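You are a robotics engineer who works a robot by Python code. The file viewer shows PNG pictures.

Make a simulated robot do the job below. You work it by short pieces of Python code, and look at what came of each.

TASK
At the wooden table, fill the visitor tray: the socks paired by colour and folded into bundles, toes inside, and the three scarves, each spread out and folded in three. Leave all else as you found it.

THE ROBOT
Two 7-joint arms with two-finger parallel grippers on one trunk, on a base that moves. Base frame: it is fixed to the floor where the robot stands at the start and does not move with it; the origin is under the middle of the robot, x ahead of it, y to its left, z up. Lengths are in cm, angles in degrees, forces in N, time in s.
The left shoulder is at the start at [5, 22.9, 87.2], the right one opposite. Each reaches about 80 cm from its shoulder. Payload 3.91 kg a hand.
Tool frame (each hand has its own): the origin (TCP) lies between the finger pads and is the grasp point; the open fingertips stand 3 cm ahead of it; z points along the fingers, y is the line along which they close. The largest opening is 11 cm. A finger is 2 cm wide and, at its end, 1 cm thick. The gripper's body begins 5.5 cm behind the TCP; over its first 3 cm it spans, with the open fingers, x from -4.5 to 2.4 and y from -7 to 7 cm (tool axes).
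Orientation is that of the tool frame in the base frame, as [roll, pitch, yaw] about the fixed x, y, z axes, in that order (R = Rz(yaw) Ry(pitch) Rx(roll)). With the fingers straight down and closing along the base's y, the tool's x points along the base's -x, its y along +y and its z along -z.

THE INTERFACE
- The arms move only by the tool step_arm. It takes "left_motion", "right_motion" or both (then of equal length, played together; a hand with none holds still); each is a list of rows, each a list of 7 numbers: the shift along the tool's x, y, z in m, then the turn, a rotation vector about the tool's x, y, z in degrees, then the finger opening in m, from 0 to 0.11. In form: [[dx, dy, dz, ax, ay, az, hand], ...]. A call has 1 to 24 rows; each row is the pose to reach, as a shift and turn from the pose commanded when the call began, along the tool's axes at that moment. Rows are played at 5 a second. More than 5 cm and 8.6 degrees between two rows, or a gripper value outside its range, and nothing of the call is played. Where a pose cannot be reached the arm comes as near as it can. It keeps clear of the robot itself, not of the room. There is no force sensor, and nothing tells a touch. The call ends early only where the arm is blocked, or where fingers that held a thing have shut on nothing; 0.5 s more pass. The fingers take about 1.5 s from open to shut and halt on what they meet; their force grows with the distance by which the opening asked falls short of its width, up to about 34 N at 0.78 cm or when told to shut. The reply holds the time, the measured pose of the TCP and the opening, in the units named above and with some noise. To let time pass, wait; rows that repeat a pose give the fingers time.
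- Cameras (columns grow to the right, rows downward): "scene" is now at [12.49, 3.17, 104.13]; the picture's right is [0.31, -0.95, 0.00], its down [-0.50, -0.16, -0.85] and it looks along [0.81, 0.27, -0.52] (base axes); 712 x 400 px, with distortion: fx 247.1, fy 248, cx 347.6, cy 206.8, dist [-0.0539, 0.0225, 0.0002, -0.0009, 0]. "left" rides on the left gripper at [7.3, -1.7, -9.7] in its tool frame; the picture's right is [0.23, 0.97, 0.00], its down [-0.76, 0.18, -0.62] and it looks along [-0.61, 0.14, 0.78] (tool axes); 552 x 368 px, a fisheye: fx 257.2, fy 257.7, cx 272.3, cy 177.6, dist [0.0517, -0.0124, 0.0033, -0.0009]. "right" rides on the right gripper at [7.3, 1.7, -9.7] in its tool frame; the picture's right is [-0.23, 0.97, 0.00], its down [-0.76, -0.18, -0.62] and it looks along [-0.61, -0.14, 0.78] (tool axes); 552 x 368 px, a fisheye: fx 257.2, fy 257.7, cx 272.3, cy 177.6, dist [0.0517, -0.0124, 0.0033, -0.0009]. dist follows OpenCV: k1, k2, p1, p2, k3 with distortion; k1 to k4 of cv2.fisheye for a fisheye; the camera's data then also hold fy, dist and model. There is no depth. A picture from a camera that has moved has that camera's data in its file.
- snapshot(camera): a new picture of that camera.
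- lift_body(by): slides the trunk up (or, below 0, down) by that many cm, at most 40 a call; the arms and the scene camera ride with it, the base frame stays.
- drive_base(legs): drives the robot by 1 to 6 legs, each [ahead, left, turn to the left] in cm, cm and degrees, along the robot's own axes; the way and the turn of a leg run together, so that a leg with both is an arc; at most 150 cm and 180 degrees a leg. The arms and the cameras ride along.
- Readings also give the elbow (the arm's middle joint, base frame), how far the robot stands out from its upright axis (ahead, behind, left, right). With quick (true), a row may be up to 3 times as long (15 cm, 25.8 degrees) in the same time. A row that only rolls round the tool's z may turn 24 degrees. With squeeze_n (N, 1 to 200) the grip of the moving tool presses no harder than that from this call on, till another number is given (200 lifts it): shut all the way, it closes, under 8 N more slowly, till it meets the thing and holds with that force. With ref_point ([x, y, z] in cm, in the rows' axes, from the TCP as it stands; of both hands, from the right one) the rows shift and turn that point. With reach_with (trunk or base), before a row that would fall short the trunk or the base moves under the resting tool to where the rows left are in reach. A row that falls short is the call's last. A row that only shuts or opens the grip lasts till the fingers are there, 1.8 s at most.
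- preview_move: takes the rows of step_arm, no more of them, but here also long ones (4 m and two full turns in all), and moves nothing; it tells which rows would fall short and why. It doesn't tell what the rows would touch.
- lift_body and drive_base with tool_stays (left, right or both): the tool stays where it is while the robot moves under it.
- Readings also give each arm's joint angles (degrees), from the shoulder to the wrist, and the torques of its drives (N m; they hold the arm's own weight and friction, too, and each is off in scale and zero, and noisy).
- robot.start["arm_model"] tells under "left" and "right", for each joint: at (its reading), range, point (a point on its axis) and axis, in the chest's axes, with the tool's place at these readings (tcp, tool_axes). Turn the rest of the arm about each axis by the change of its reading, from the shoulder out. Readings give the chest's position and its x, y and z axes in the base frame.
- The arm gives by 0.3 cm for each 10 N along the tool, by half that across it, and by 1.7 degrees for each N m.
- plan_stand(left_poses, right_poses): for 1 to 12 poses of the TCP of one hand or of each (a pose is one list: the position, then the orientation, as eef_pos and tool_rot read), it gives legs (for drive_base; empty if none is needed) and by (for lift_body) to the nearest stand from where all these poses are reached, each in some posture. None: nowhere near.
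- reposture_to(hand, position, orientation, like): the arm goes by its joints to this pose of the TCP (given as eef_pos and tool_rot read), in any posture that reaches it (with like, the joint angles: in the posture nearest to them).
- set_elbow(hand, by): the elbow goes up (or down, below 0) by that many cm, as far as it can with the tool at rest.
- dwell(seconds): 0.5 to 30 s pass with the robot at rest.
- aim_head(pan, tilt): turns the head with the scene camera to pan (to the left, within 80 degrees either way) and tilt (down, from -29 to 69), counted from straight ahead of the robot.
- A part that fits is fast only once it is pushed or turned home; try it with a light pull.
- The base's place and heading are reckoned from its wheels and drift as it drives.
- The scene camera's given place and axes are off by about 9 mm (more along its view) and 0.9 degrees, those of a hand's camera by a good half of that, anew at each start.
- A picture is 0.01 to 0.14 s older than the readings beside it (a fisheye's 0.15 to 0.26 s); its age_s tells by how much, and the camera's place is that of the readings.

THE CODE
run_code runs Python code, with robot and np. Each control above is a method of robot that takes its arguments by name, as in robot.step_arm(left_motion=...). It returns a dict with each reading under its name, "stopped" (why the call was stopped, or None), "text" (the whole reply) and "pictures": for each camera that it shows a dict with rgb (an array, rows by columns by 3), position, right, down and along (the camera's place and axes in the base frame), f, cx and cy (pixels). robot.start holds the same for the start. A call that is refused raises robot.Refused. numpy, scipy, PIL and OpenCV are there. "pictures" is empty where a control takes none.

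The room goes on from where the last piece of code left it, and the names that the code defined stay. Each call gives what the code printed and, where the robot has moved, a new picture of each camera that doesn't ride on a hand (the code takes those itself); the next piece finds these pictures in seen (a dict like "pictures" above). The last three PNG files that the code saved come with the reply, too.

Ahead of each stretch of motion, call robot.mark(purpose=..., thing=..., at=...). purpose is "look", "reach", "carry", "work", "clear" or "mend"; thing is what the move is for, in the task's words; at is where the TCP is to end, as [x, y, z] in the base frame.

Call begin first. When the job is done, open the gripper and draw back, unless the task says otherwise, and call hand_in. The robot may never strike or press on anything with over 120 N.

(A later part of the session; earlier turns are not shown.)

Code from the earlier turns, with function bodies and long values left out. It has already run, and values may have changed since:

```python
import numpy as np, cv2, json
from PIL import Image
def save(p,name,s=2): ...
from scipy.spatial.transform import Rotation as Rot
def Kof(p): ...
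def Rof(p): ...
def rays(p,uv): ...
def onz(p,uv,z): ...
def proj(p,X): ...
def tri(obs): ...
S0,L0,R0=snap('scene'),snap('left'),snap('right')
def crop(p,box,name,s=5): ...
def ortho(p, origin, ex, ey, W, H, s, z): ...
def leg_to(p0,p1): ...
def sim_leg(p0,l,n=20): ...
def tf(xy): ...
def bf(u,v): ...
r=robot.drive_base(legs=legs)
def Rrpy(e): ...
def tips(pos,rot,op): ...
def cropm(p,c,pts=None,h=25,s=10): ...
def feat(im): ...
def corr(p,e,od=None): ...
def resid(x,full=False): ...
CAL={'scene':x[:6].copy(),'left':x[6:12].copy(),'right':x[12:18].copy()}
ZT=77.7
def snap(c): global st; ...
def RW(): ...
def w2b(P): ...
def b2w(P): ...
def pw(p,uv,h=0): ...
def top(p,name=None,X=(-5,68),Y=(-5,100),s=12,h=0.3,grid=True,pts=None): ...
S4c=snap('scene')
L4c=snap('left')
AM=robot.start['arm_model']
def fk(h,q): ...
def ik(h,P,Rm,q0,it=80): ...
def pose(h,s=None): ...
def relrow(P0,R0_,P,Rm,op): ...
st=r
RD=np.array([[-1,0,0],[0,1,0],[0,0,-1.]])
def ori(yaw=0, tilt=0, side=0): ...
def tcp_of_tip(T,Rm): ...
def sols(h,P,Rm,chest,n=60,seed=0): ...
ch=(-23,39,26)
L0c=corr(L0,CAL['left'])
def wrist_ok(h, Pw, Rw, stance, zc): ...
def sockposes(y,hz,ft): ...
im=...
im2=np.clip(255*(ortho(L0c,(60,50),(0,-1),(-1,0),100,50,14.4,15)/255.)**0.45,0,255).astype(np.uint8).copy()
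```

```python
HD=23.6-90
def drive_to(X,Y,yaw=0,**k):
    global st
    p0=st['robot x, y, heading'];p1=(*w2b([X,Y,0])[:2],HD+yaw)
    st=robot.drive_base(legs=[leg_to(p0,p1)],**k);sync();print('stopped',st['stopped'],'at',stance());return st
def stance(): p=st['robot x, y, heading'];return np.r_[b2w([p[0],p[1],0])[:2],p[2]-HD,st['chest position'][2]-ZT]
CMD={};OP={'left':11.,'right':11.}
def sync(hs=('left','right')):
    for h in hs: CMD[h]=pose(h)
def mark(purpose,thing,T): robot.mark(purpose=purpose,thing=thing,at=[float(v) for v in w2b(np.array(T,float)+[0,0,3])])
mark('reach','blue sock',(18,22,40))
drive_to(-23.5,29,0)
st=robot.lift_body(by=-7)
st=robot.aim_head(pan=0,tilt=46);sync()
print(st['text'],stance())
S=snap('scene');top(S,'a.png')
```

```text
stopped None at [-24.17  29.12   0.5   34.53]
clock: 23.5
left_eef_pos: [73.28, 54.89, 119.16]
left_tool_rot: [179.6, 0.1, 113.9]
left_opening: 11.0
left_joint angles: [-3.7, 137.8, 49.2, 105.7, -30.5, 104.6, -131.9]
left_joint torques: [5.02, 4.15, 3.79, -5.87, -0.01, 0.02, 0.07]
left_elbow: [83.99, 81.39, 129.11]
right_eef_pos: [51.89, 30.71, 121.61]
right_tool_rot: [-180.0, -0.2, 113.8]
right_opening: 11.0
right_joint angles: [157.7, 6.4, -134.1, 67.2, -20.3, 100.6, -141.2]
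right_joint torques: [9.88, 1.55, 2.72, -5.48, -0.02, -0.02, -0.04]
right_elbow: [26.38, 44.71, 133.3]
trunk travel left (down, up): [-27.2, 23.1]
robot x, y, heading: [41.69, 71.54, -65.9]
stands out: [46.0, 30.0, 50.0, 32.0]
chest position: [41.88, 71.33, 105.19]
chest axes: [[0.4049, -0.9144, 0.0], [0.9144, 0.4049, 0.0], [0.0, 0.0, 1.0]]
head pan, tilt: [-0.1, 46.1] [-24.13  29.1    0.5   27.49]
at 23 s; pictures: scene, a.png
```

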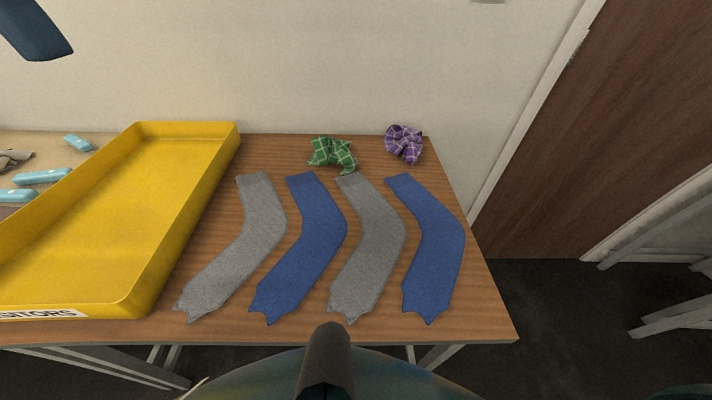

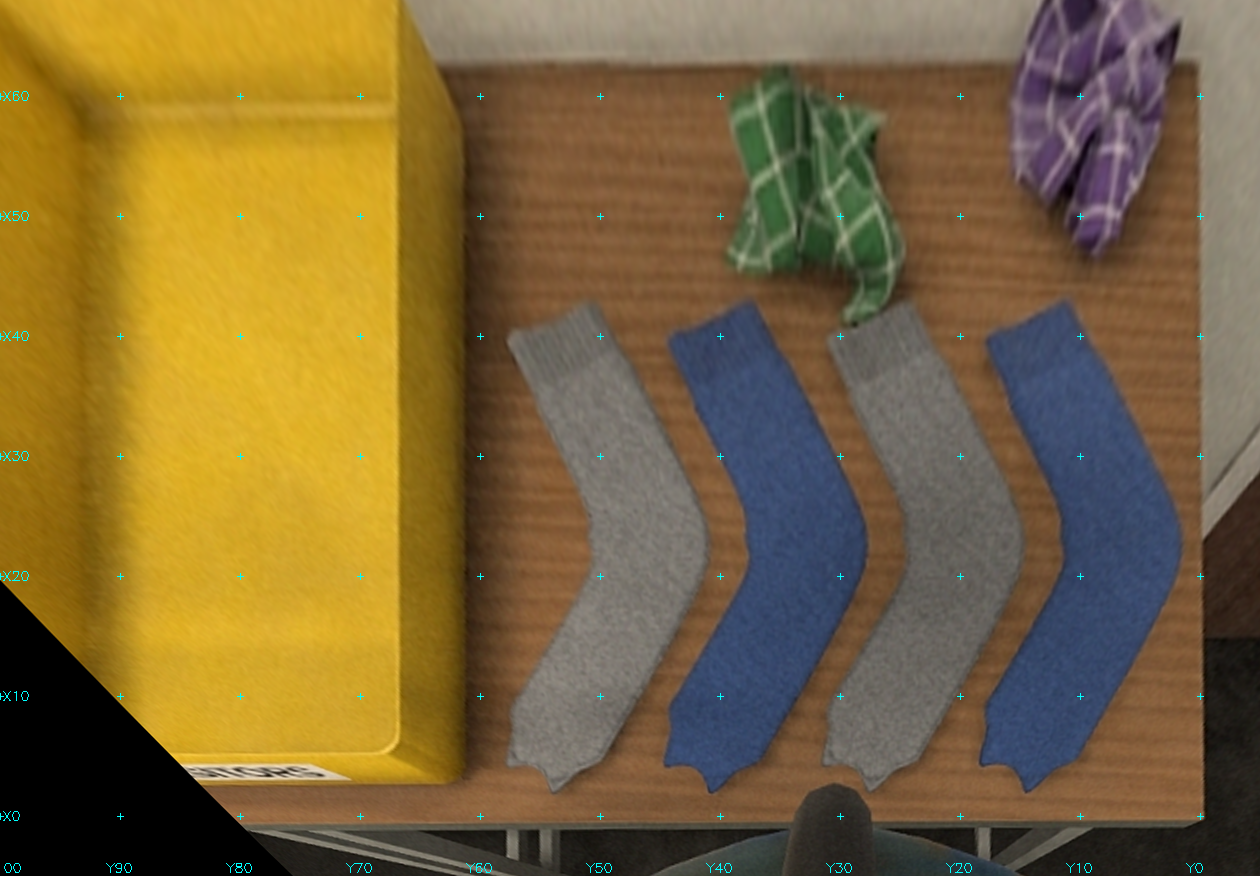

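```python
from scipy.interpolate import PchipInterpolator
RF=np.array([[1,0,0],[0,-1,0],[0,0,-1.]])
def ori(yaw=0,tilt=0,side=0):
    return Rot.from_euler('z',yaw,degrees=True).as_matrix()@Rot.from_euler('y',-tilt,degrees=True).as_matrix()@Rot.from_euler('x',side,degrees=True).as_matrix()@RF
def tipW(h,cmd=False):
    P,Rm=CMD[h] if cmd else pose(h); return b2w(P+3*Rm[:,2]),RW().T@Rm
def toB(T,Rw): return w2b(np.array(T,float)-3*Rw[:,2]),RW()@Rw
def rpy(Rm): return [float(v) for v in Rot.from_matrix(Rm).as_euler('xyz',degrees=True)]
def chestP(P,Rm):
    CA=np.array(st['chest axes']).T;return CA.T@(P-np.array(st['chest position'])),CA.T@Rm
def show(hs=('left','right')):
    for h in hs:
        T,Rw=tipW(h);print(h,'tip',T,'cmd',tipW(h,True)[0],'open',st[h+'_opening'],'q',np.round(st[h+'_joint angles']).astype(int).tolist(),'elbow',np.round(b2w(st[h+'_elbow'])))
def plan(wps,v=4.0,w=7.5):
    # wps: {hand:[(tip,Rw,opening[,rows]),...]}; the same count for both hands
    n=len(next(iter(wps.values())));K={}
    for h,l in wps.items():
        T0,Rw0=tipW(h,True);Ts=[T0]+[np.array(q[0],float) for q in l];Rs=[Rw0]+[q[1] for q in l];Os=[OP[h]]+[q[2] for q in l]
        Q=[Rot.from_matrix(m).as_quat() for m in Rs]
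        for i in range(1,len(Q)):
            if Q[i]@Q[i-1]<0:Q[i]=-Q[i]
        K[h]=np.c_[np.array(Ts),np.array(Q),Os]
    seg=np.ones(n)
    for h,l in wps.items():
        k=K[h];d=np.linalg.norm(np.diff(k[:,:3],axis=0),axis=1)/v;an=np.degrees(2*np.arccos(np.clip((k[1:,3:7]*k[:-1,3:7]).sum(1),-1,1)))/w
        seg=np.maximum.reduce([seg,np.ceil(d-1e-6),np.ceil(an-1e-6),[q[3] if len(q)>3 else 0 for q in l]])
    for it in range(40):
        t=np.r_[0,np.cumsum(seg)];out={};bad=set()
        for h in wps:
            y=PchipInterpolator(t,K[h])(np.arange(0,t[-1]+1));ps=[]
            for row in y:
                Rw=Rot.from_quat(row[3:7]).as_matrix();ps.append((*toB(row[:3],Rw),float(np.clip(row[7],0,11))))
            for i in range(1,len(ps)):
                if np.linalg.norm(ps[i][0]-ps[i-1][0])>4.9 or np.degrees(Rot.from_matrix(ps[i][1].T@ps[i-1][1]).magnitude())>8.4: bad.add(np.searchsorted(t,i)-1)
            out[h]=ps[1:]
        if not bad: return out
        for b in bad: seg[b]+=1
def go(left=None,right=None,v=4.0,w=7.5,dry=False,**k):
    global st
    wps={h:l for h,l in(('left',left),('right',right)) if l}
    out=plan(wps,v,w);N=len(next(iter(out.values())))
    if dry:
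        idx=np.unique(np.round(np.linspace(0,N-1,min(N,24))).astype(int))
        pr=robot.preview_move(**{h+'_motion':[relrow(*CMD[h],*out[h][i]) for i in idx] for h in out});print(N,'rows:',pr['text'][:700]);return
    nc=int(np.ceil(N/24));cuts=np.round(np.linspace(0,N,nc+1)).astype(int)
    for a_,b_ in zip(cuts[:-1],cuts[1:]):
        st=robot.step_arm(**{h+'_motion':[relrow(*CMD[h],*q) for q in out[h][a_:b_]] for h in out},**k)
        for h in out: CMD[h]=out[h][b_-1][:2];OP[h]=out[h][b_-1][2]
        if st['stopped']:
            print('STOPPED',st['stopped']);print(st['text'][:600]);sync(list(out));show();return False
        if 'short' in st['text']: print(st['text'][:500]);sync(list(out));show();return False
    return True
def repost(h,T,Rw,like):
    global st
    P,Rm=toB(T,Rw);st=robot.reposture_to(hand=h,position=[float(v) for v in P],orientation=rpy(Rm),like=[float(v) for v in like]);CMD[h]=(P,Rm)
    if st['stopped']: print(st['stopped']);sync([h])
ch=stance()[[0,1,3]]
for h,T,Rm in [('right',(38,13,12),ori(25,18)),('right',(38.7,13,0),ori(25,18)),('right',(38.7,39.4,0),ori(25,25)),('left',(7,16,12),ori(-27,0)),('left',(7,13.6,0),ori(-27,0)),('left',(7,40,0),ori(-27,0))]:
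    print(h,T)
    for m,q,e in sols(h,tcp_of_tip(T,Rm),Rm,ch,30)[:4]: print('  ',round(m),np.round(q),np.round(e))
```

```text
right (38, 13, 12)
   40 [ 98.  31. -94.  73. -89.  75.  17.] [ 8. -8. 31.]
   25 [  82.   29.  -66.   73. -108.   90.   15.] [ 9. -7. 24.]
   7 [  84.   30.  -69.   73.   74.  -88. -165.] [ 9. -7. 25.]
   7 [ 123.   20. -140.   73.  -49.   51.    7.] [ 7. -3. 42.]
right (38.7, 13, 0)
   48 [ 88.  30. -99.  70. -94.  63.  17.] [ 9. -8. 26.]
   40 [  74.   29.  -75.   70. -110.   75.   14.] [ 8. -7. 20.]
   29 [  62.   23.  -51.   70. -127.   86.    8.] [ 7. -5. 15.]
   13 [  48.   -6.    0.   70.    3. -102.  159.] [5. 9. 8.]
right (38.7, 39.4, 0)
   14 [  86.   -9. -100.   45.   80.  -59. -146.] [11. 13. 25.]
   13 [  73.  -10.  -71.   45.   51.  -71. -152.] [10. 13. 19.]
   11 [  68.  -12.  -59.   45.   40.  -74. -156.] [ 9. 14. 17.]
   2 [  59.  -21.  -30.   45.   12.  -80. -168.] [ 6. 18. 14.]
left (7, 16, 12)
   15 [  95.   -8.  -82.   93.   95.  -97. -105.] [11. 46. 30.]
   15 [  93.   -8.  -81.   93.   94.  -98. -105.] [11. 45. 30.]
   6 [ 83. -11. -73.  93. -96. 109.  75.] [11. 44. 24.]
   2 [  79.  -12.  -69.   93.   80. -113. -106.] [10. 44. 23.]
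left (7, 13.6, 0)
   11 [  77.  -12.  -89.   88. -103.   93.   73.] [10. 44. 21.]
   11 [  74.  -12.  -86.   88.   74.  -96. -108.] [10. 43. 19.]
   8 [  63.  -14.  -77.   88.   61. -107. -113.] [ 7. 43. 14.]
   2 [  55.  -16.  -71.   88. -128.  113.   63.] [ 5. 42. 11.]
left (7, 40, 0)
   14 [  90.   38. -102.  130.   82.  -81. -114.] [ 6. 70. 27.]
   8 [  57.   36.  -69.  130.   70. -107. -121.] [ 3. 69. 14.]
   7 [ 127.   18. -140.  130.  -80.   41.   65.] [ 6. 60. 44.]
   2 [  50.   33.  -61.  130.   66. -113. -123.] [ 2. 68. 11.]
at 23 s; pictures: none, as the robot has not moved
```

```python
mark('reach','blue sock',(38,13,11))
repost('right',(38,13,11),ori(25,18),[92,31,-85,73,-96,79,17])
mark('reach','blue sock',(7,16,11))
repost('left',(7,16,11),ori(-27,0),[100,-8,-90,93,-85,90,75])
show()
Lp,Rp=snap('left'),snap('right');save(Lp,'a.png');save(Rp,'b.png')
Image.fromarray(np.hstack([top(Lp,X=(-3,22),Y=(0,26),s=24),top(Rp,X=(25,50),Y=(0,26),s=24)])).save('c.png')
```

```text
Traceback (most recent call last):
  File "code19", line 5, in <module>
    repost('left',(7,16,11),ori(-27,0),[100,-8,-90,93,-85,90,75])
    ~~~~~~^^^^^^^^^^^^^^^^^^^^^^^^^^^^^^^^^^^^^^^^^^^^^^^^^^^^^^^
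  File "code18", line 56, in repost
    P,Rm=toB(T,Rw);st=robot.reposture_to(hand=h,position=[float(v) for v in P],orientation=rpy(Rm),like=[float(v) for v in like]);CMD[h]=(P,Rm)
                      ~~~~~~~~~~~~~~~~~~^^^^^^^^^^^^^^^^^^^^^^^^^^^^^^^^^^^^^^^^^^^^^^^^^^^^^^^^^^^^^^^^^^^^^^^^^^^^^^^^^^^^^^^^^
Refused: it found no way there; nothing moved
at 27 s; pictures: scene
```

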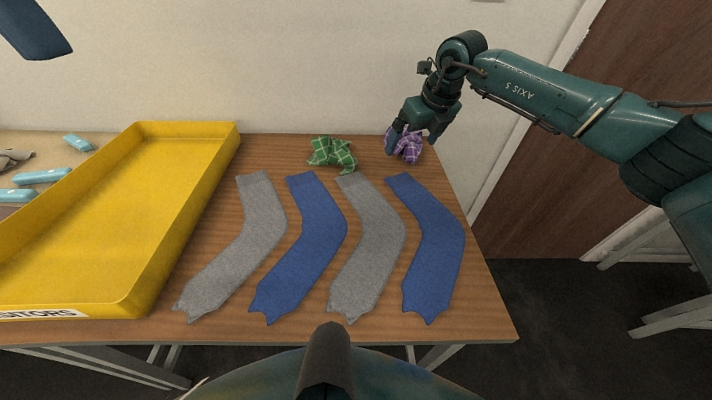

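```python
show()
done=False
for T,yw in [((12,50,32),-20),((14,56,34),-20),((14,62,36),-20),((14,62,40),20)]:
    Rm=ori(yw,0);ss=[s for s in sols('left',tcp_of_tip(T,Rm),Rm,ch,60) if s[1][5]>0 and s[1][1]<80 and s[1][2]<0]
    print(T,[np.round(s[1]).tolist() for s in ss[:2]])
    if not ss: continue
    try:
        mark('reach','blue sock',T);repost('left',T,Rm,ss[0][1]);done=True;break
    except robot.Refused as e: print(e)
show()
```

```text
left tip [ 3.78 51.39 38.46] cmd [ 3.78 51.41 38.46] open 11.0 q [-4, 138, 49, 106, -30, 105, -132] elbow [-16.  72.  51.]
right tip [38.03 12.93 11.02] cmd [38. 13. 11.] open 11.0 q [91, 32, -84, 74, -96, 80, 17] elbow [ 9. -9. 28.]
(12, 50, 32) [[142.0, 47.0, -105.0, 103.0, -50.0, 105.0, 37.0], [165.0, 36.0, -137.0, 103.0, -37.0, 91.0, 22.0]]
it found no way there; nothing moved
(14, 56, 34) [[159.0, 45.0, -130.0, 96.0, -46.0, 102.0, 19.0], [141.0, 51.0, -104.0, 96.0, -55.0, 113.0, 28.0]]
it found no way there; nothing moved
(14, 62, 36) [[155.0, 52.0, -123.0, 90.0, -53.0, 113.0, 13.0], [168.0, 44.0, -144.0, 90.0, -44.0, 104.0, 5.0]]
it found no way there; nothing moved
(14, 62, 40) [[168.0, 40.0, -144.0, 81.0, -42.0, 108.0, 42.0]]
it found no way there; nothing moved
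left tip [ 3.78 51.39 38.46] cmd [ 3.78 51.41 38.46] open 11.0 q [-4, 138, 49, 106, -30, 105, -132] elbow [-16.  72.  51.]
right tip [38.03 12.93 11.02] cmd [38. 13. 11.] open 11.0 q [91, 32, -84, 74, -96, 80, 17] elbow [ 9. -9. 28.]
at 27 s; pictures: scene
```

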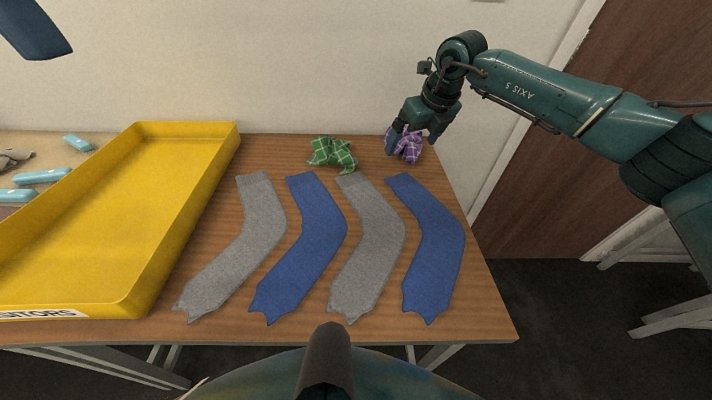

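```python
q0=np.array(st['left_joint angles'])
def pathdev(h,qa,qb,n=15):
    ps=np.array([fk(h,qa+(qb-qa)*t)[0] for t in np.linspace(0,1,n)]);a_,b_=ps[0],ps[-1];d=b_-a_
    t=np.clip((ps-a_)@d/(d@d),0,1);return np.linalg.norm(ps-a_-t[:,None]*d,axis=1).max(),min(a_[2],b_[2])-ps[:,2].min(),ps
res=[]
for T in [(X,Y,Z) for X in(5,15) for Y in(40,52,65,78) for Z in(12,20,28)]:
    if T[1]>45 and T[2]<18: continue
    Rm=ori(-20,0)
    for qs in([100,45,-95,100,-85,90,45],[60,45,-60,100,-110,110,45],[130,30,-130,100,-60,60,45]):
        q,e=ik('left',tcp_of_tip(T,Rm)-ch,Rm,qs)
        if e<0.1:
            dv,sk,_=pathdev('left',q0,q);res.append((round(dv,1),round(sk,1),T,np.round(q).tolist()))
res.sort()
for q in res[:25]: print(q)
```

```text
(np.float64(7.2), np.float64(0.0), (5, 78, 20), [62.0, 101.0, -39.0, 110.0, -76.0, 110.0, -6.0])
(np.float64(11.3), np.float64(4.8), (15, 78, 28), [159.0, 67.0, -138.0, 83.0, -70.0, 110.0, -12.0])
(np.float64(12.6), np.float64(0.0), (5, 40, 20), [149.0, 33.0, -119.0, 127.0, -45.0, 72.0, 54.0])
(np.float64(12.6), np.float64(0.0), (5, 40, 28), [155.0, 33.0, -115.0, 117.0, -36.0, 84.0, 49.0])
(np.float64(12.7), np.float64(1.7), (15, 78, 20), [157.0, 75.0, -144.0, 92.0, -75.0, 102.0, -9.0])
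(np.float64(13.0), np.float64(0.3), (15, 78, 20), [113.0, 80.0, -90.0, 92.0, -85.0, 113.0, -7.0])
(np.float64(13.2), np.float64(0.1), (5, 65, 20), [168.0, 85.0, -139.0, 127.0, -68.0, 109.0, 23.0])
(np.float64(13.4), np.float64(0.0), (5, 40, 12), [141.0, 29.0, -126.0, 134.0, -58.0, 59.0, 61.0])
(np.float64(13.5), np.float64(0.0), (5, 52, 20), [159.0, 57.0, -133.0, 133.0, -53.0, 84.0, 40.0])
(np.float64(13.5), np.float64(3.0), (15, 65, 28), [156.0, 60.0, -134.0, 98.0, -59.0, 103.0, 10.0])
(np.float64(13.9), np.float64(0.0), (5, 52, 20), [93.0, 61.0, -59.0, 133.0, -64.0, 113.0, 58.0])
(np.float64(13.9), np.float64(0.7), (15, 65, 20), [153.0, 65.0, -140.0, 108.0, -65.0, 93.0, 12.0])
(np.float64(14.0), np.float64(0.0), (5, 52, 20), [115.0, 64.0, -84.0, 133.0, -62.0, 103.0, 52.0])
(np.float64(14.1), np.float64(0.1), (5, 52, 28), [163.0, 54.0, -126.0, 122.0, -44.0, 95.0, 37.0])
(np.float64(14.2), np.float64(0.0), (5, 40, 28), [122.0, 36.0, -77.0, 117.0, -52.0, 104.0, 69.0])
(np.float64(14.5), np.float64(0.0), (15, 65, 20), [99.0, 71.0, -73.0, 108.0, -79.0, 113.0, 19.0])
(np.float64(14.5), np.float64(0.2), (5, 52, 28), [121.0, 59.0, -77.0, 122.0, -52.0, 113.0, 53.0])
(np.float64(14.5), np.float64(0.2), (5, 52, 28), [124.0, 59.0, -79.0, 122.0, -52.0, 112.0, 53.0])
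(np.float64(14.5), np.float64(2.5), (15, 65, 28), [134.0, 65.0, -104.0, 98.0, -67.0, 113.0, 16.0])
(np.float64(14.5), np.float64(2.5), (15, 65, 28), [135.0, 65.0, -105.0, 98.0, -67.0, 113.0, 15.0])
(np.float64(14.6), np.float64(0.2), (15, 65, 20), [112.0, 72.0, -89.0, 108.0, -76.0, 109.0, 18.0])
(np.float64(15.0), np.float64(0.0), (5, 40, 28), [109.0, 33.0, -63.0, 117.0, -56.0, 113.0, 76.0])
(np.float64(15.2), np.float64(0.0), (5, 40, 20), [114.0, 39.0, -82.0, 127.0, -62.0, 96.0, 72.0])
(np.float64(15.6), np.float64(0.1), (15, 52, 20), [146.0, 47.0, -131.0, 113.0, -56.0, 82.0, 30.0])
(np.float64(15.7), np.float64(0.0), (15, 40, 28), [145.0, 27.0, -119.0, 99.0, -43.0, 87.0, 38.0])
at 27 s; pictures: none, as the robot has not moved
```

```python
cands=sorted([q for q in res if q[0]<19 and q[3][1]<85],key=lambda q:(q[2][1],q[0]))
for dv,sk,T,q in cands:
    try:
        mark('reach','blue sock',T);repost('left',T,ori(-20,0),q);print('ok',T,q);break
    except robot.Refused as e: print(T,q,dv,e)
show()
```

```text
(5, 40, 20) [149.0, 33.0, -119.0, 127.0, -45.0, 72.0, 54.0] 12.6 it found no way there; nothing moved
(5, 40, 28) [155.0, 33.0, -115.0, 117.0, -36.0, 84.0, 49.0] 12.6 it found no way there; nothing moved
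(5, 40, 12) [141.0, 29.0, -126.0, 134.0, -58.0, 59.0, 61.0] 13.4 it found no way there; nothing moved
(5, 40, 28) [122.0, 36.0, -77.0, 117.0, -52.0, 104.0, 69.0] 14.2 it found no way there; nothing moved
(5, 40, 28) [109.0, 33.0, -63.0, 117.0, -56.0, 113.0, 76.0] 15.0 it found no way there; nothing moved
ok (5, 40, 20) [114.0, 39.0, -82.0, 127.0, -62.0, 96.0, 72.0]
left tip [ 5.04 39.94 20.  ] cmd [ 5. 40. 20.] open 11.0 q [112, 38, -80, 128, -62, 97, 73] elbow [ 5. 70. 37.]
right tip [38.04 12.96 11.03] cmd [38. 13. 11.] open 11.0 q [91, 32, -84, 74, -96, 80, 17] elbow [ 9. -9. 28.]
at 33 s; pictures: scene
```

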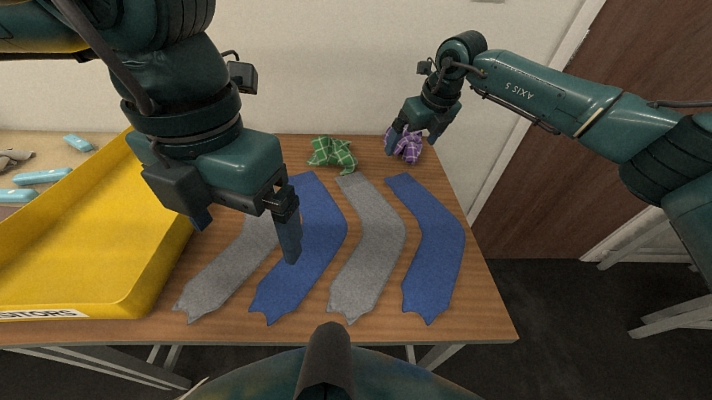

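```python
Ln=ori(-27,0);Rf=ori(25,18)
Lw=[((7,17,8),Ln,5),((7,13.6,3),Ln,4.5)];Rw_=[((38.5,13,6),Rf,5),((38.7,13,3),Rf,4.5)]
go(Lw,Rw_,dry=True)
mark('reach','blue sock',(7,13.6,3))
go(Lw,Rw_);show()
Lp,Rp=snap('left'),snap('right');Image.fromarray(np.hstack([Lp['rgb'],Rp['rgb']])).resize((1656,552),Image.LANCZOS).save('a.png')
Image.fromarray(np.hstack([top(Lp,X=(-3,22),Y=(0,26),s=24),top(Rp,X=(25,50),Y=(0,26),s=24)])).save('c.png')
print(st['left_joint torques'],st['right_joint torques'])
```

```text
9 rows: every row is in reach
left tip [ 7.03 13.58  2.98] cmd [ 7.  13.6  3. ] open 4.65 q [96, -14, -100, 88, -83, 79, 74] elbow [11. 43. 31.]
right tip [38.81 12.97  3.01] cmd [38.7 13.   3. ] open 4.68 q [84, 31, -86, 72, -100, 72, 16] elbow [ 9. -8. 25.]
[11.67, 1.81, 7.83, -0.17, -0.12, -0.07, 0.13] [16.88, -0.6, 8.97, 0.91, -0.12, -0.29, 0.0]
at 36 s; pictures: scene, a.png, c.png
```

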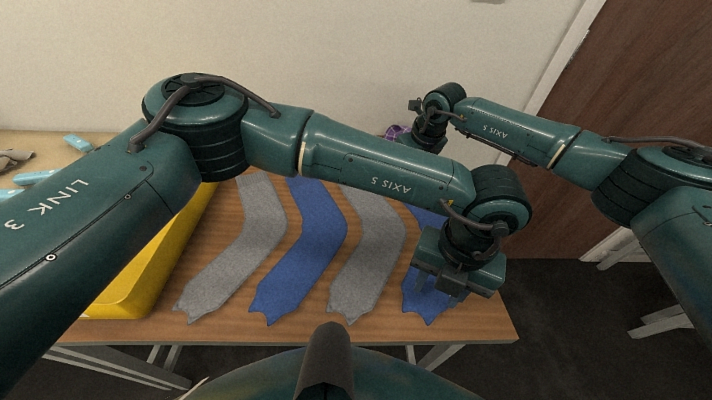

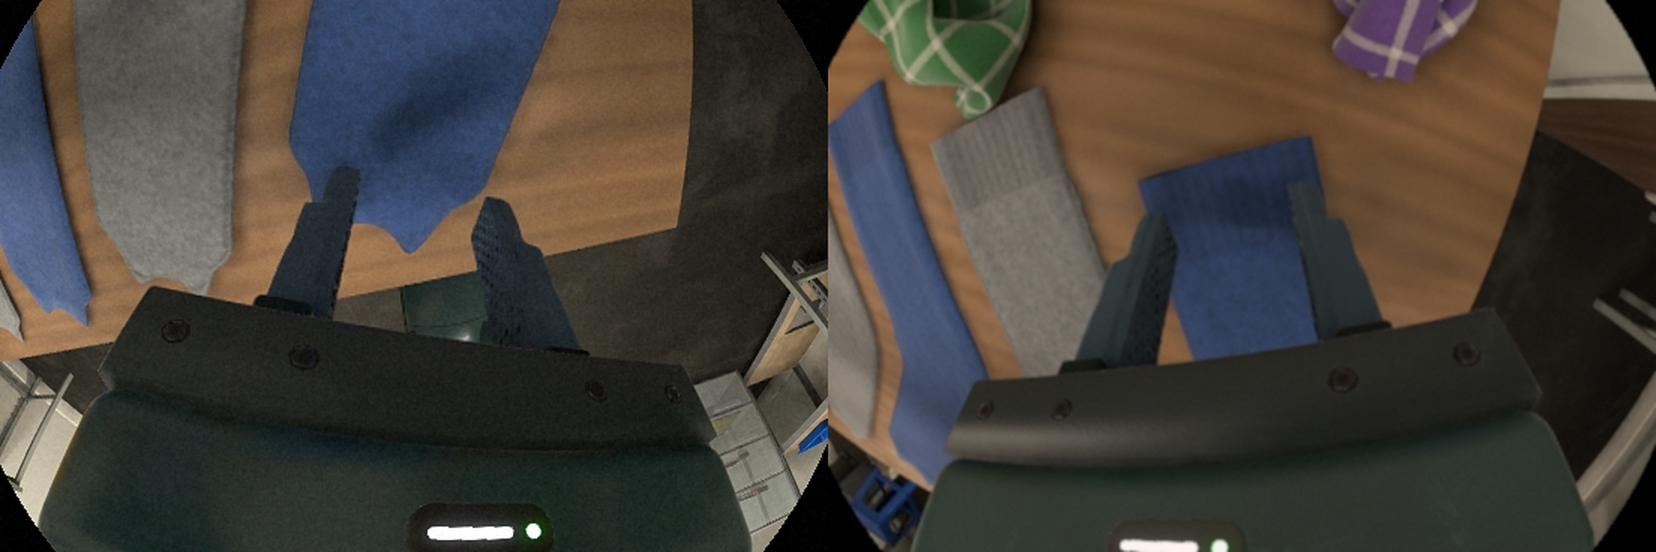

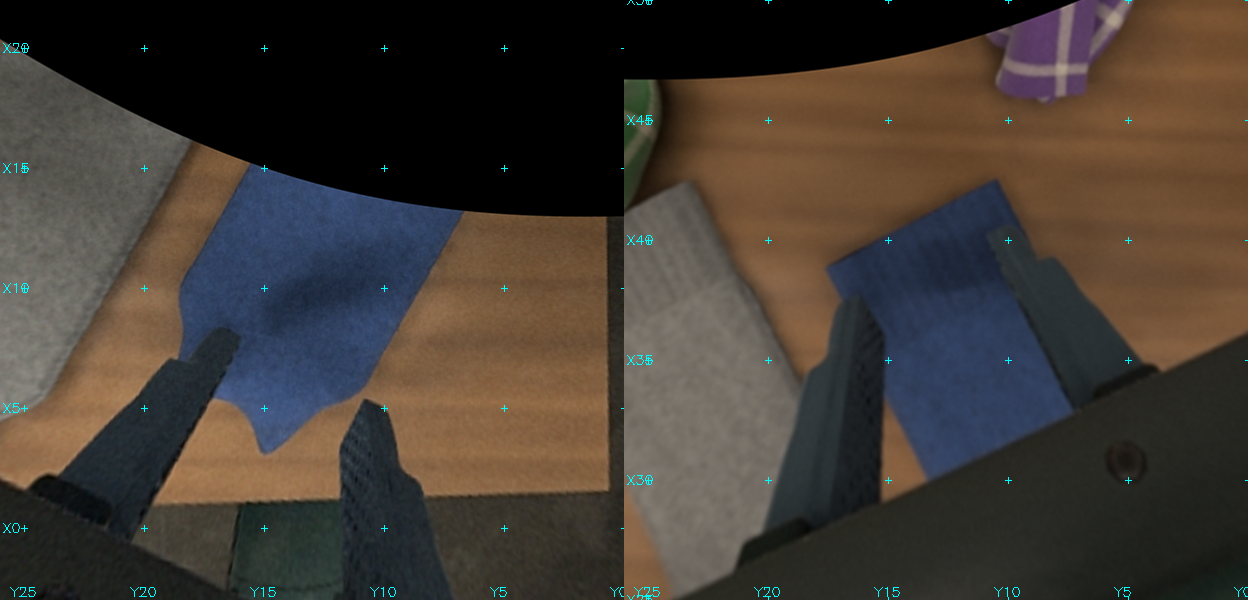

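```python
def force(h,tq0):
    q=np.array(st[h+'_joint angles']);p,Rc,pts,axs=fk(h,q);J=np.cross(axs,p+3*Rc[:,2]-pts)/100
    d=np.array(st[h+'_joint torques'])-np.array(tq0);return -np.linalg.lstsq(J,d,rcond=None)[0]
TQ={h:st[h+'_joint torques'] for h in('left','right')}
mark('reach','blue sock',(7.5,13.4,0))
go([((7.5,13.4,0.0),Ln,4.5,3)],[((38.4,12.9,0.1),Rf,4.5,3)]);show()
print([force(h,TQ[h]) for h in TQ])
def hands(name='a.png'):
    global Lp,Rp
    Lp,Rp=snap('left'),snap('right');Image.fromarray(np.hstack([Lp['rgb'],Rp['rgb']])).resize((1656,552),Image.LANCZOS).save(name)
hands()
```

```text
left tip [ 7.54 13.44  0.37] cmd [ 7.5 13.4  0. ] open 4.46 q [94, -15, -103, 86, -86, 77, 73] elbow [11. 42. 29.]
right tip [38.47 12.94  0.48] cmd [38.4 12.9  0.1] open 4.4 q [81, 32, -87, 73, -102, 69, 17] elbow [ 8. -8. 24.]
[array([-1.24,  4.05, 13.4 ]), array([ 0.52, -0.51,  6.86])]
at 37 s; pictures: scene, a.png
```

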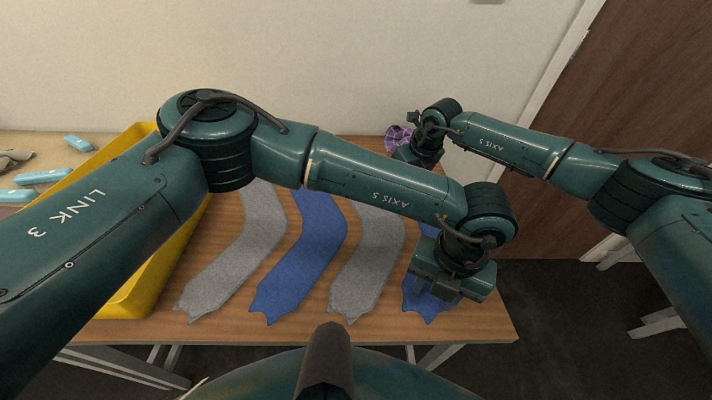

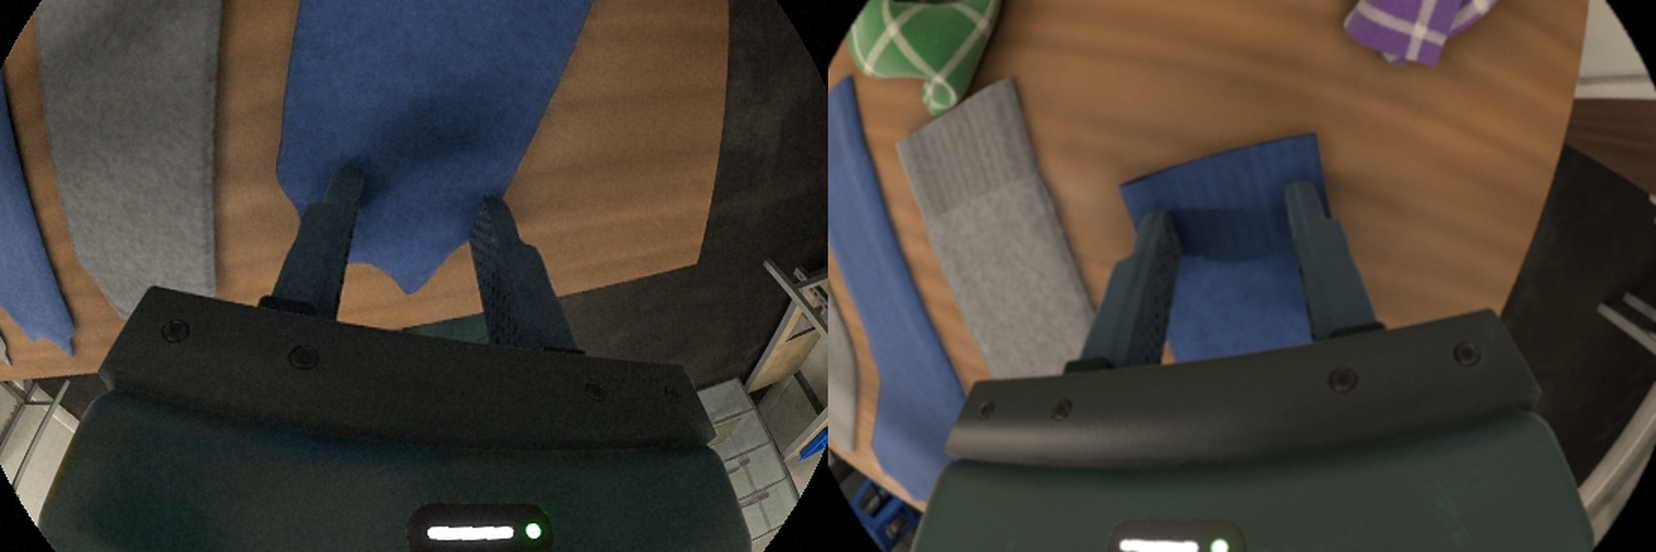

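```python
def grip(left=None,right=None,**k):
    global st
    d={h:o for h,o in(('left',left),('right',right)) if o is not None}
    st=robot.step_arm(**{h+'_motion':[[0,0,0,0,0,0,o/100]] for h,o in d.items()},**k)
    for h,o in d.items(): OP[h]=o
    if st['stopped']: print('STOPPED',st['stopped'])
mark('work','blue sock',(7.5,13.4,0))
grip(0,0);show();hands();print(st['text'][:200])
```

```text
left tip [ 7.62 13.42  0.34] cmd [ 7.5 13.4  0. ] open 0.47 q [94, -15, -102, 86, -86, 77, 72] elbow [11. 42. 29.]
right tip [38.46 12.97  0.49] cmd [38.4 12.9  0.1] open 0.62 q [81, 32, -87, 73, -102, 68, 17] elbow [ 8. -8. 24.]
clock: 42.5
left_eef_pos: [40.02, 36.18, 81.04]
left_tool_rot: [-179.8, -0.1, -93.6]
left_opening: 0.47
left_joint angles: [93.6, -14.7, -102.5, 86.1, -85.6, 77.0, 72.5]
left_joint torques: [8.51, 0.0
at 43 s; pictures: scene, a.png
```

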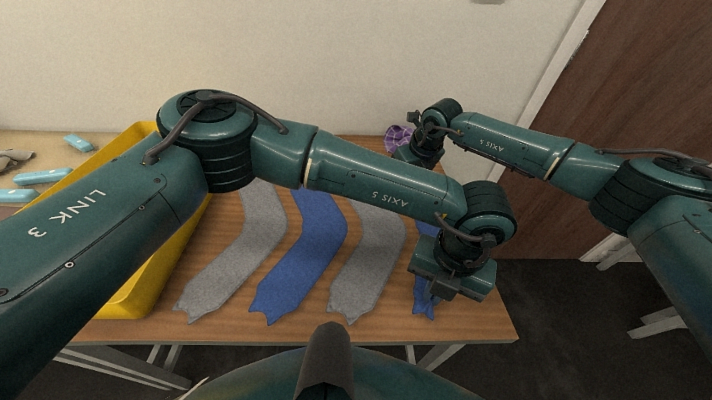

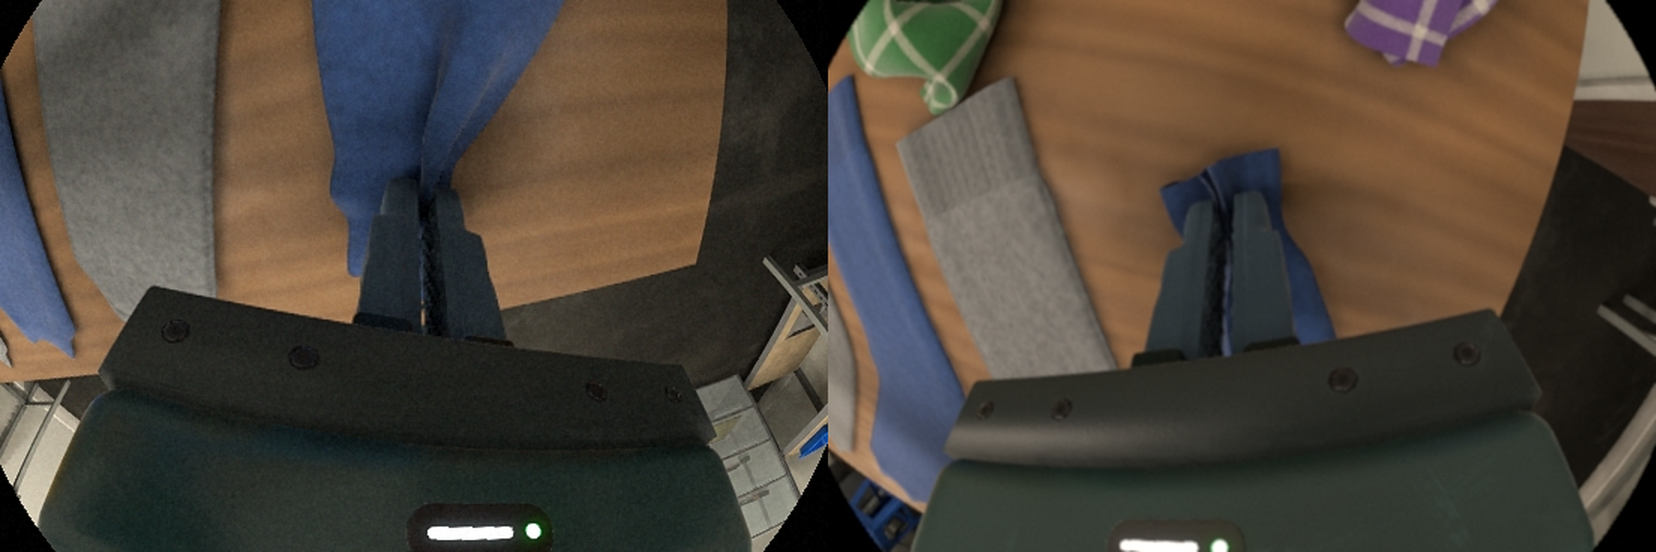

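```python
Rf2=ori(25,22)
Lw=[((7.6,13.4,7),Ln,0),((7.7,16,15),Ln,0),((7.7,23,17),Ln,0),((7.6,30,16),Ln,0)]
Rw_=[((38.3,12.9,7),Rf,0),((38.2,15.5,15),Rf,0),((38.2,22.5,17),Rf2,0),((38.3,29.5,16),Rf2,0)]
go(Lw,Rw_,dry=True)
mark('carry','blue sock',(7.6,30,16))
go(Lw,Rw_,v=3.5);show();hands()
S=snap('scene');save(S,'b.png')
```

```text
9 rows: every row is in reach
left tip [ 7.63 29.96 15.98] cmd [ 7.6 30.  16. ] open 0.43 q [106, 18, -85, 115, -72, 92, 71] elbow [10. 60. 36.]
right tip [38.35 29.42 16.06] cmd [38.3 29.5 16. ] open 0.4 q [96, 10, -83, 63, -99, 81, 29] elbow [12.  3. 31.]
at 46 s; pictures: scene, a.png, b.png
```

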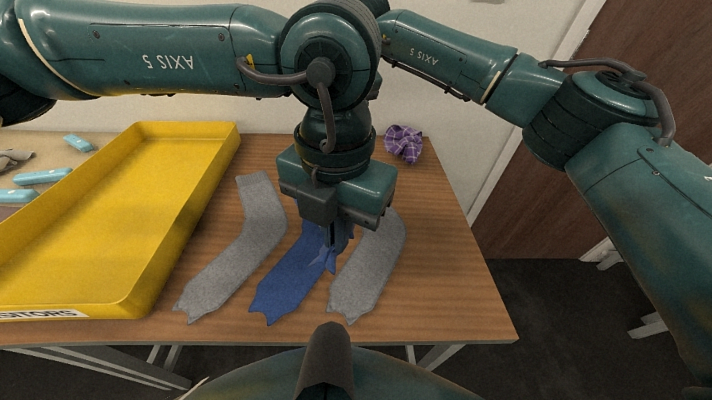

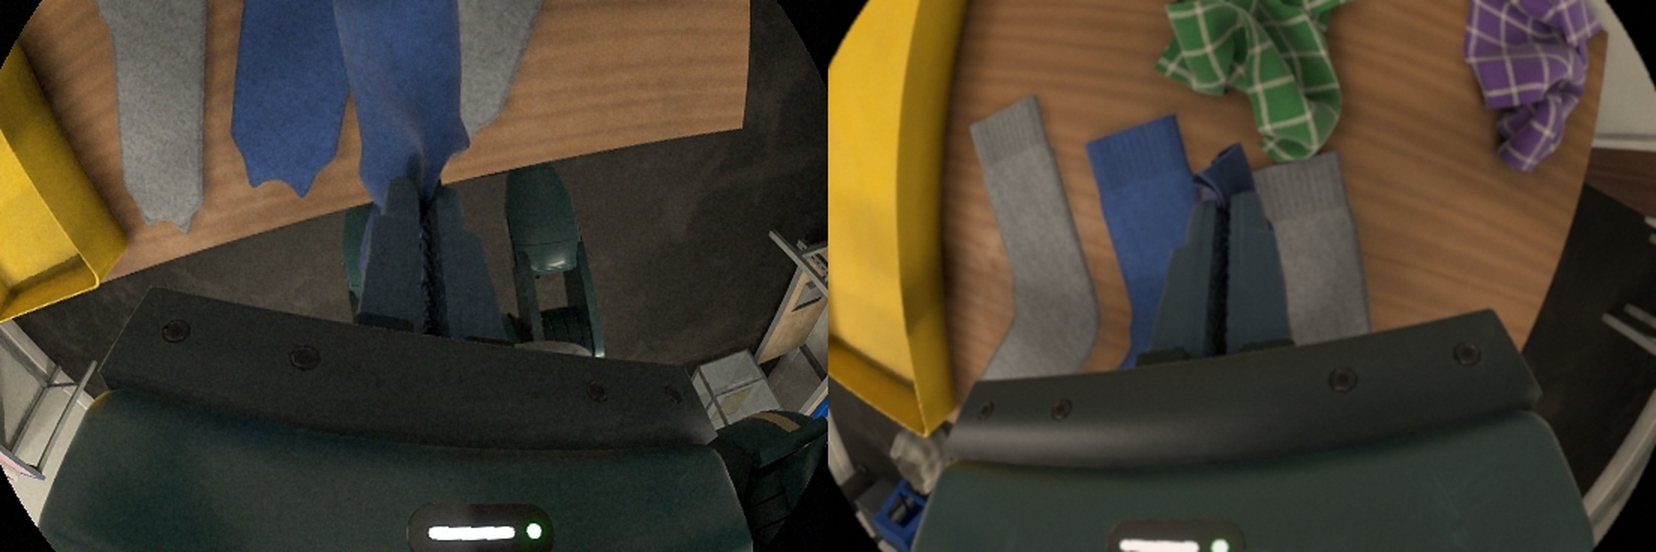

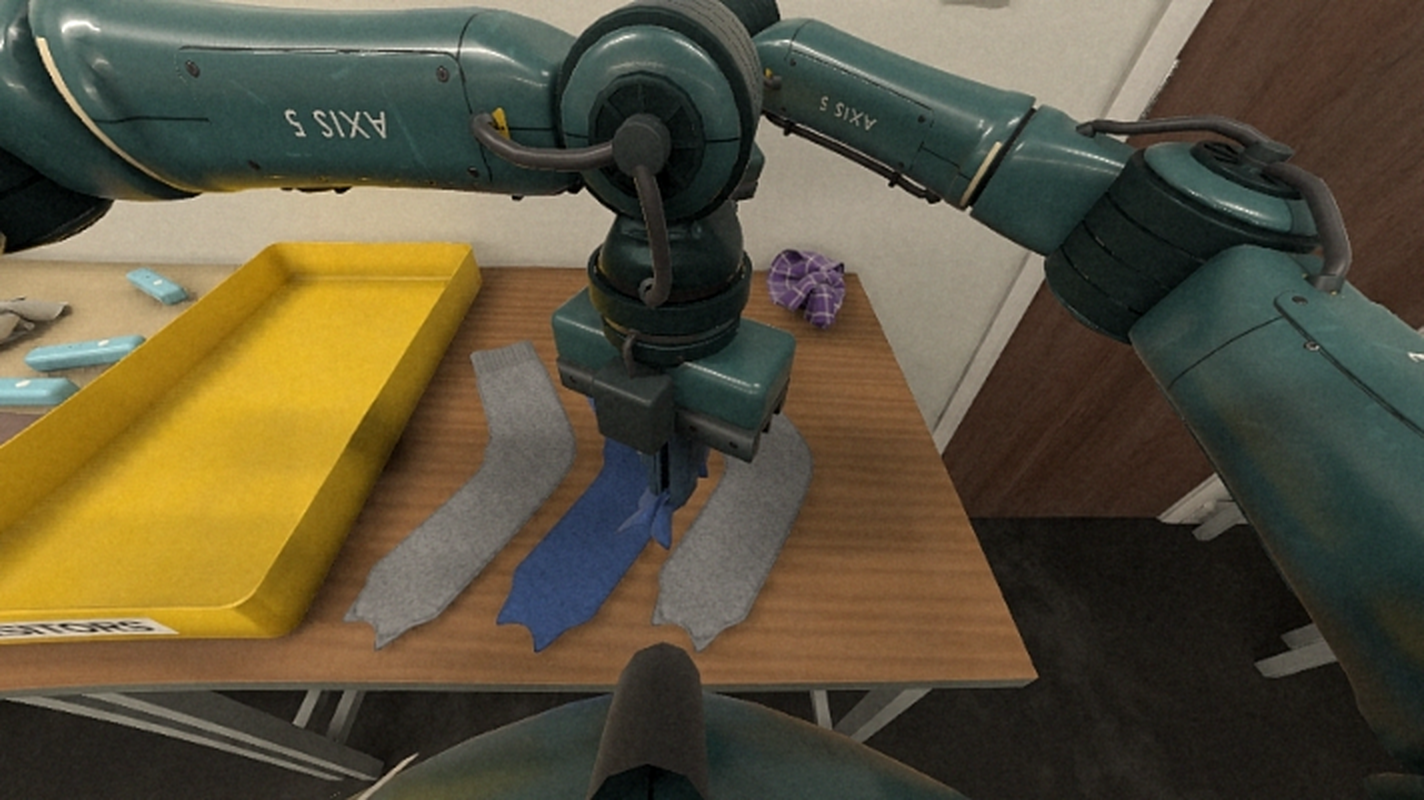

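```python
Rf3=ori(25,22)
Lw=[((7.6,32,11),Ln,0),((7.5,36,6),Ln,0),((7.5,39.2,2.5),Ln,0),((7.5,39.8,1.1),Ln,0)]
Rw_=[((38.4,31.5,11),Rf3,0),((38.5,35.5,6),Rf3,0),((38.5,38.7,2.7),Rf3,0),((38.5,39.3,1.3),Rf3,0)]
mark('carry','blue sock',(7.5,39.8,1.1))
go(Lw,Rw_,v=2.5);show();hands()
S=snap('scene');top(S,'b.png',X=(-3,48),Y=(10,62),s=18)
```

```text
left tip [ 7.54 39.81  1.04] cmd [ 7.5 39.8  1.1] open 0.43 q [91, 37, -101, 130, -96, 82, 65] elbow [ 7. 70. 28.]
right tip [38.54 39.27  1.3 ] cmd [38.5 39.3  1.3] open 0.4 q [83, -9, -90, 44, -107, 67, 30] elbow [11. 13. 24.]
at 48 s; pictures: scene, a.png, b.png
```

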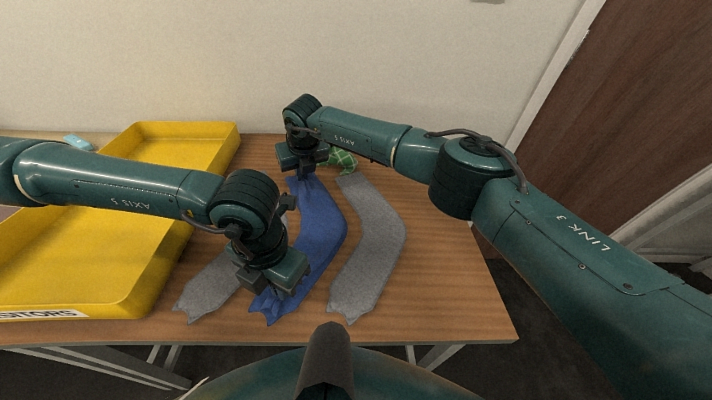

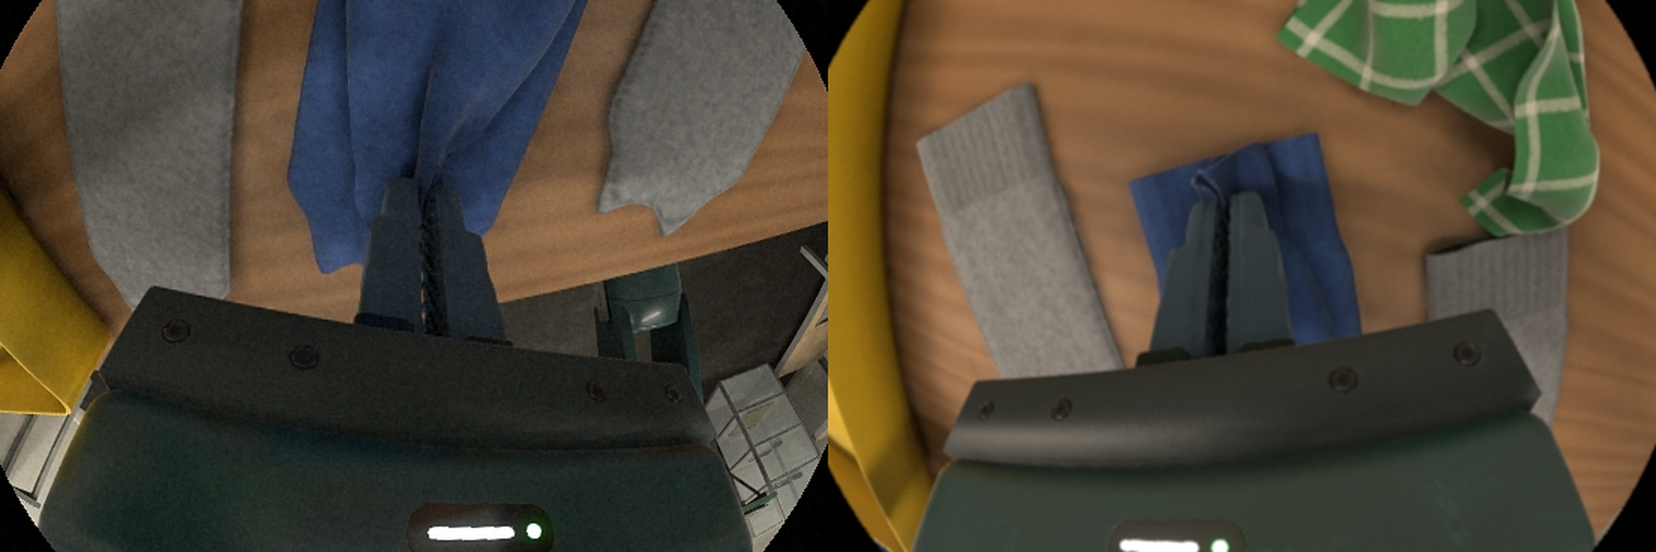

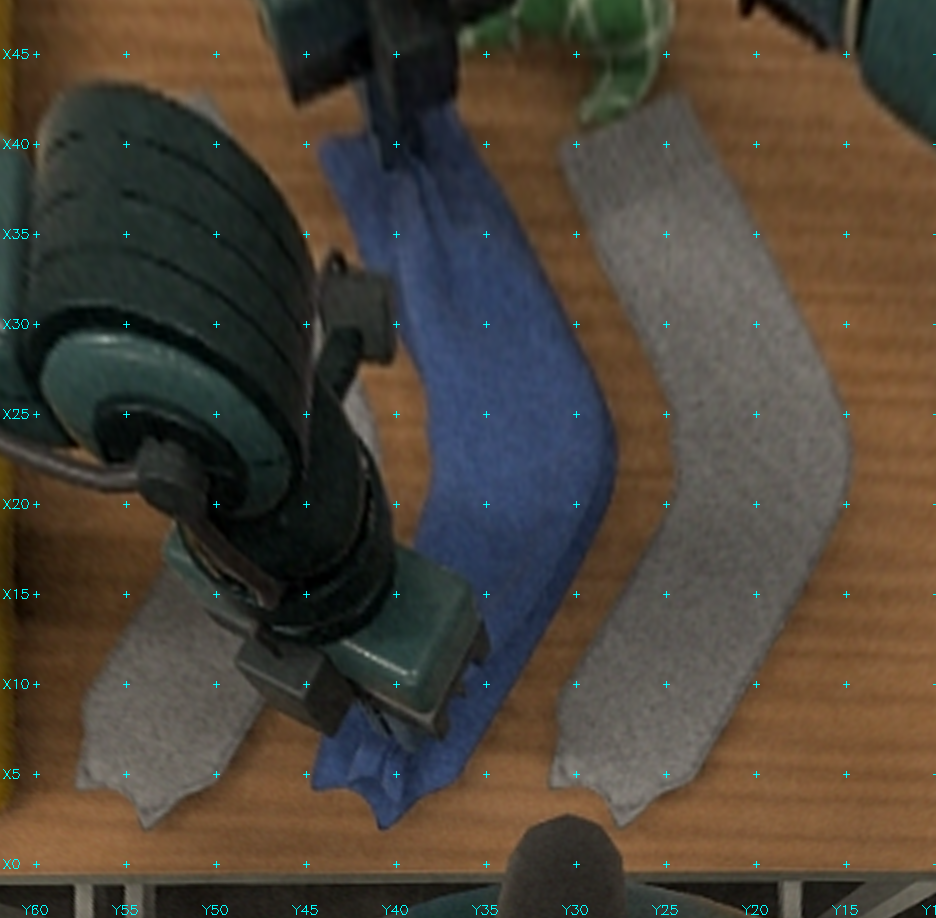

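```python
mark('clear','blue socks',(7.5,39.8,4))
go([((7.5,39.8,0.8),Ln,0.6,1),((7.5,39.8,0.8),Ln,4.6,4),((7.5,39.8,0.9),Ln,4.6,1),((7.5,39.8,4),Ln,5.5,2)],
   [((38.5,39.3,1.0),Rf3,0.6,1),((38.5,39.3,1.0),Rf3,4.6,4),((38.5,39.3,1.1),Rf3,4.6,1),((38.3,39.2,5),Rf3,5.5,2)]);show();hands()
S=snap('scene');top(S,'b.png',X=(-3,48),Y=(10,62),s=18)
```

```text
left tip [ 7.51 39.77  3.97] cmd [ 7.5 39.8  4. ] open 5.46 q [96, 38, -99, 130, -90, 83, 65] elbow [ 7. 70. 29.]
right tip [38.36 39.21  5.01] cmd [38.3 39.2  5. ] open 5.52 q [87, -8, -88, 46, -105, 71, 31] elbow [12. 13. 26.]
at 51 s; pictures: scene, a.png, b.png
```

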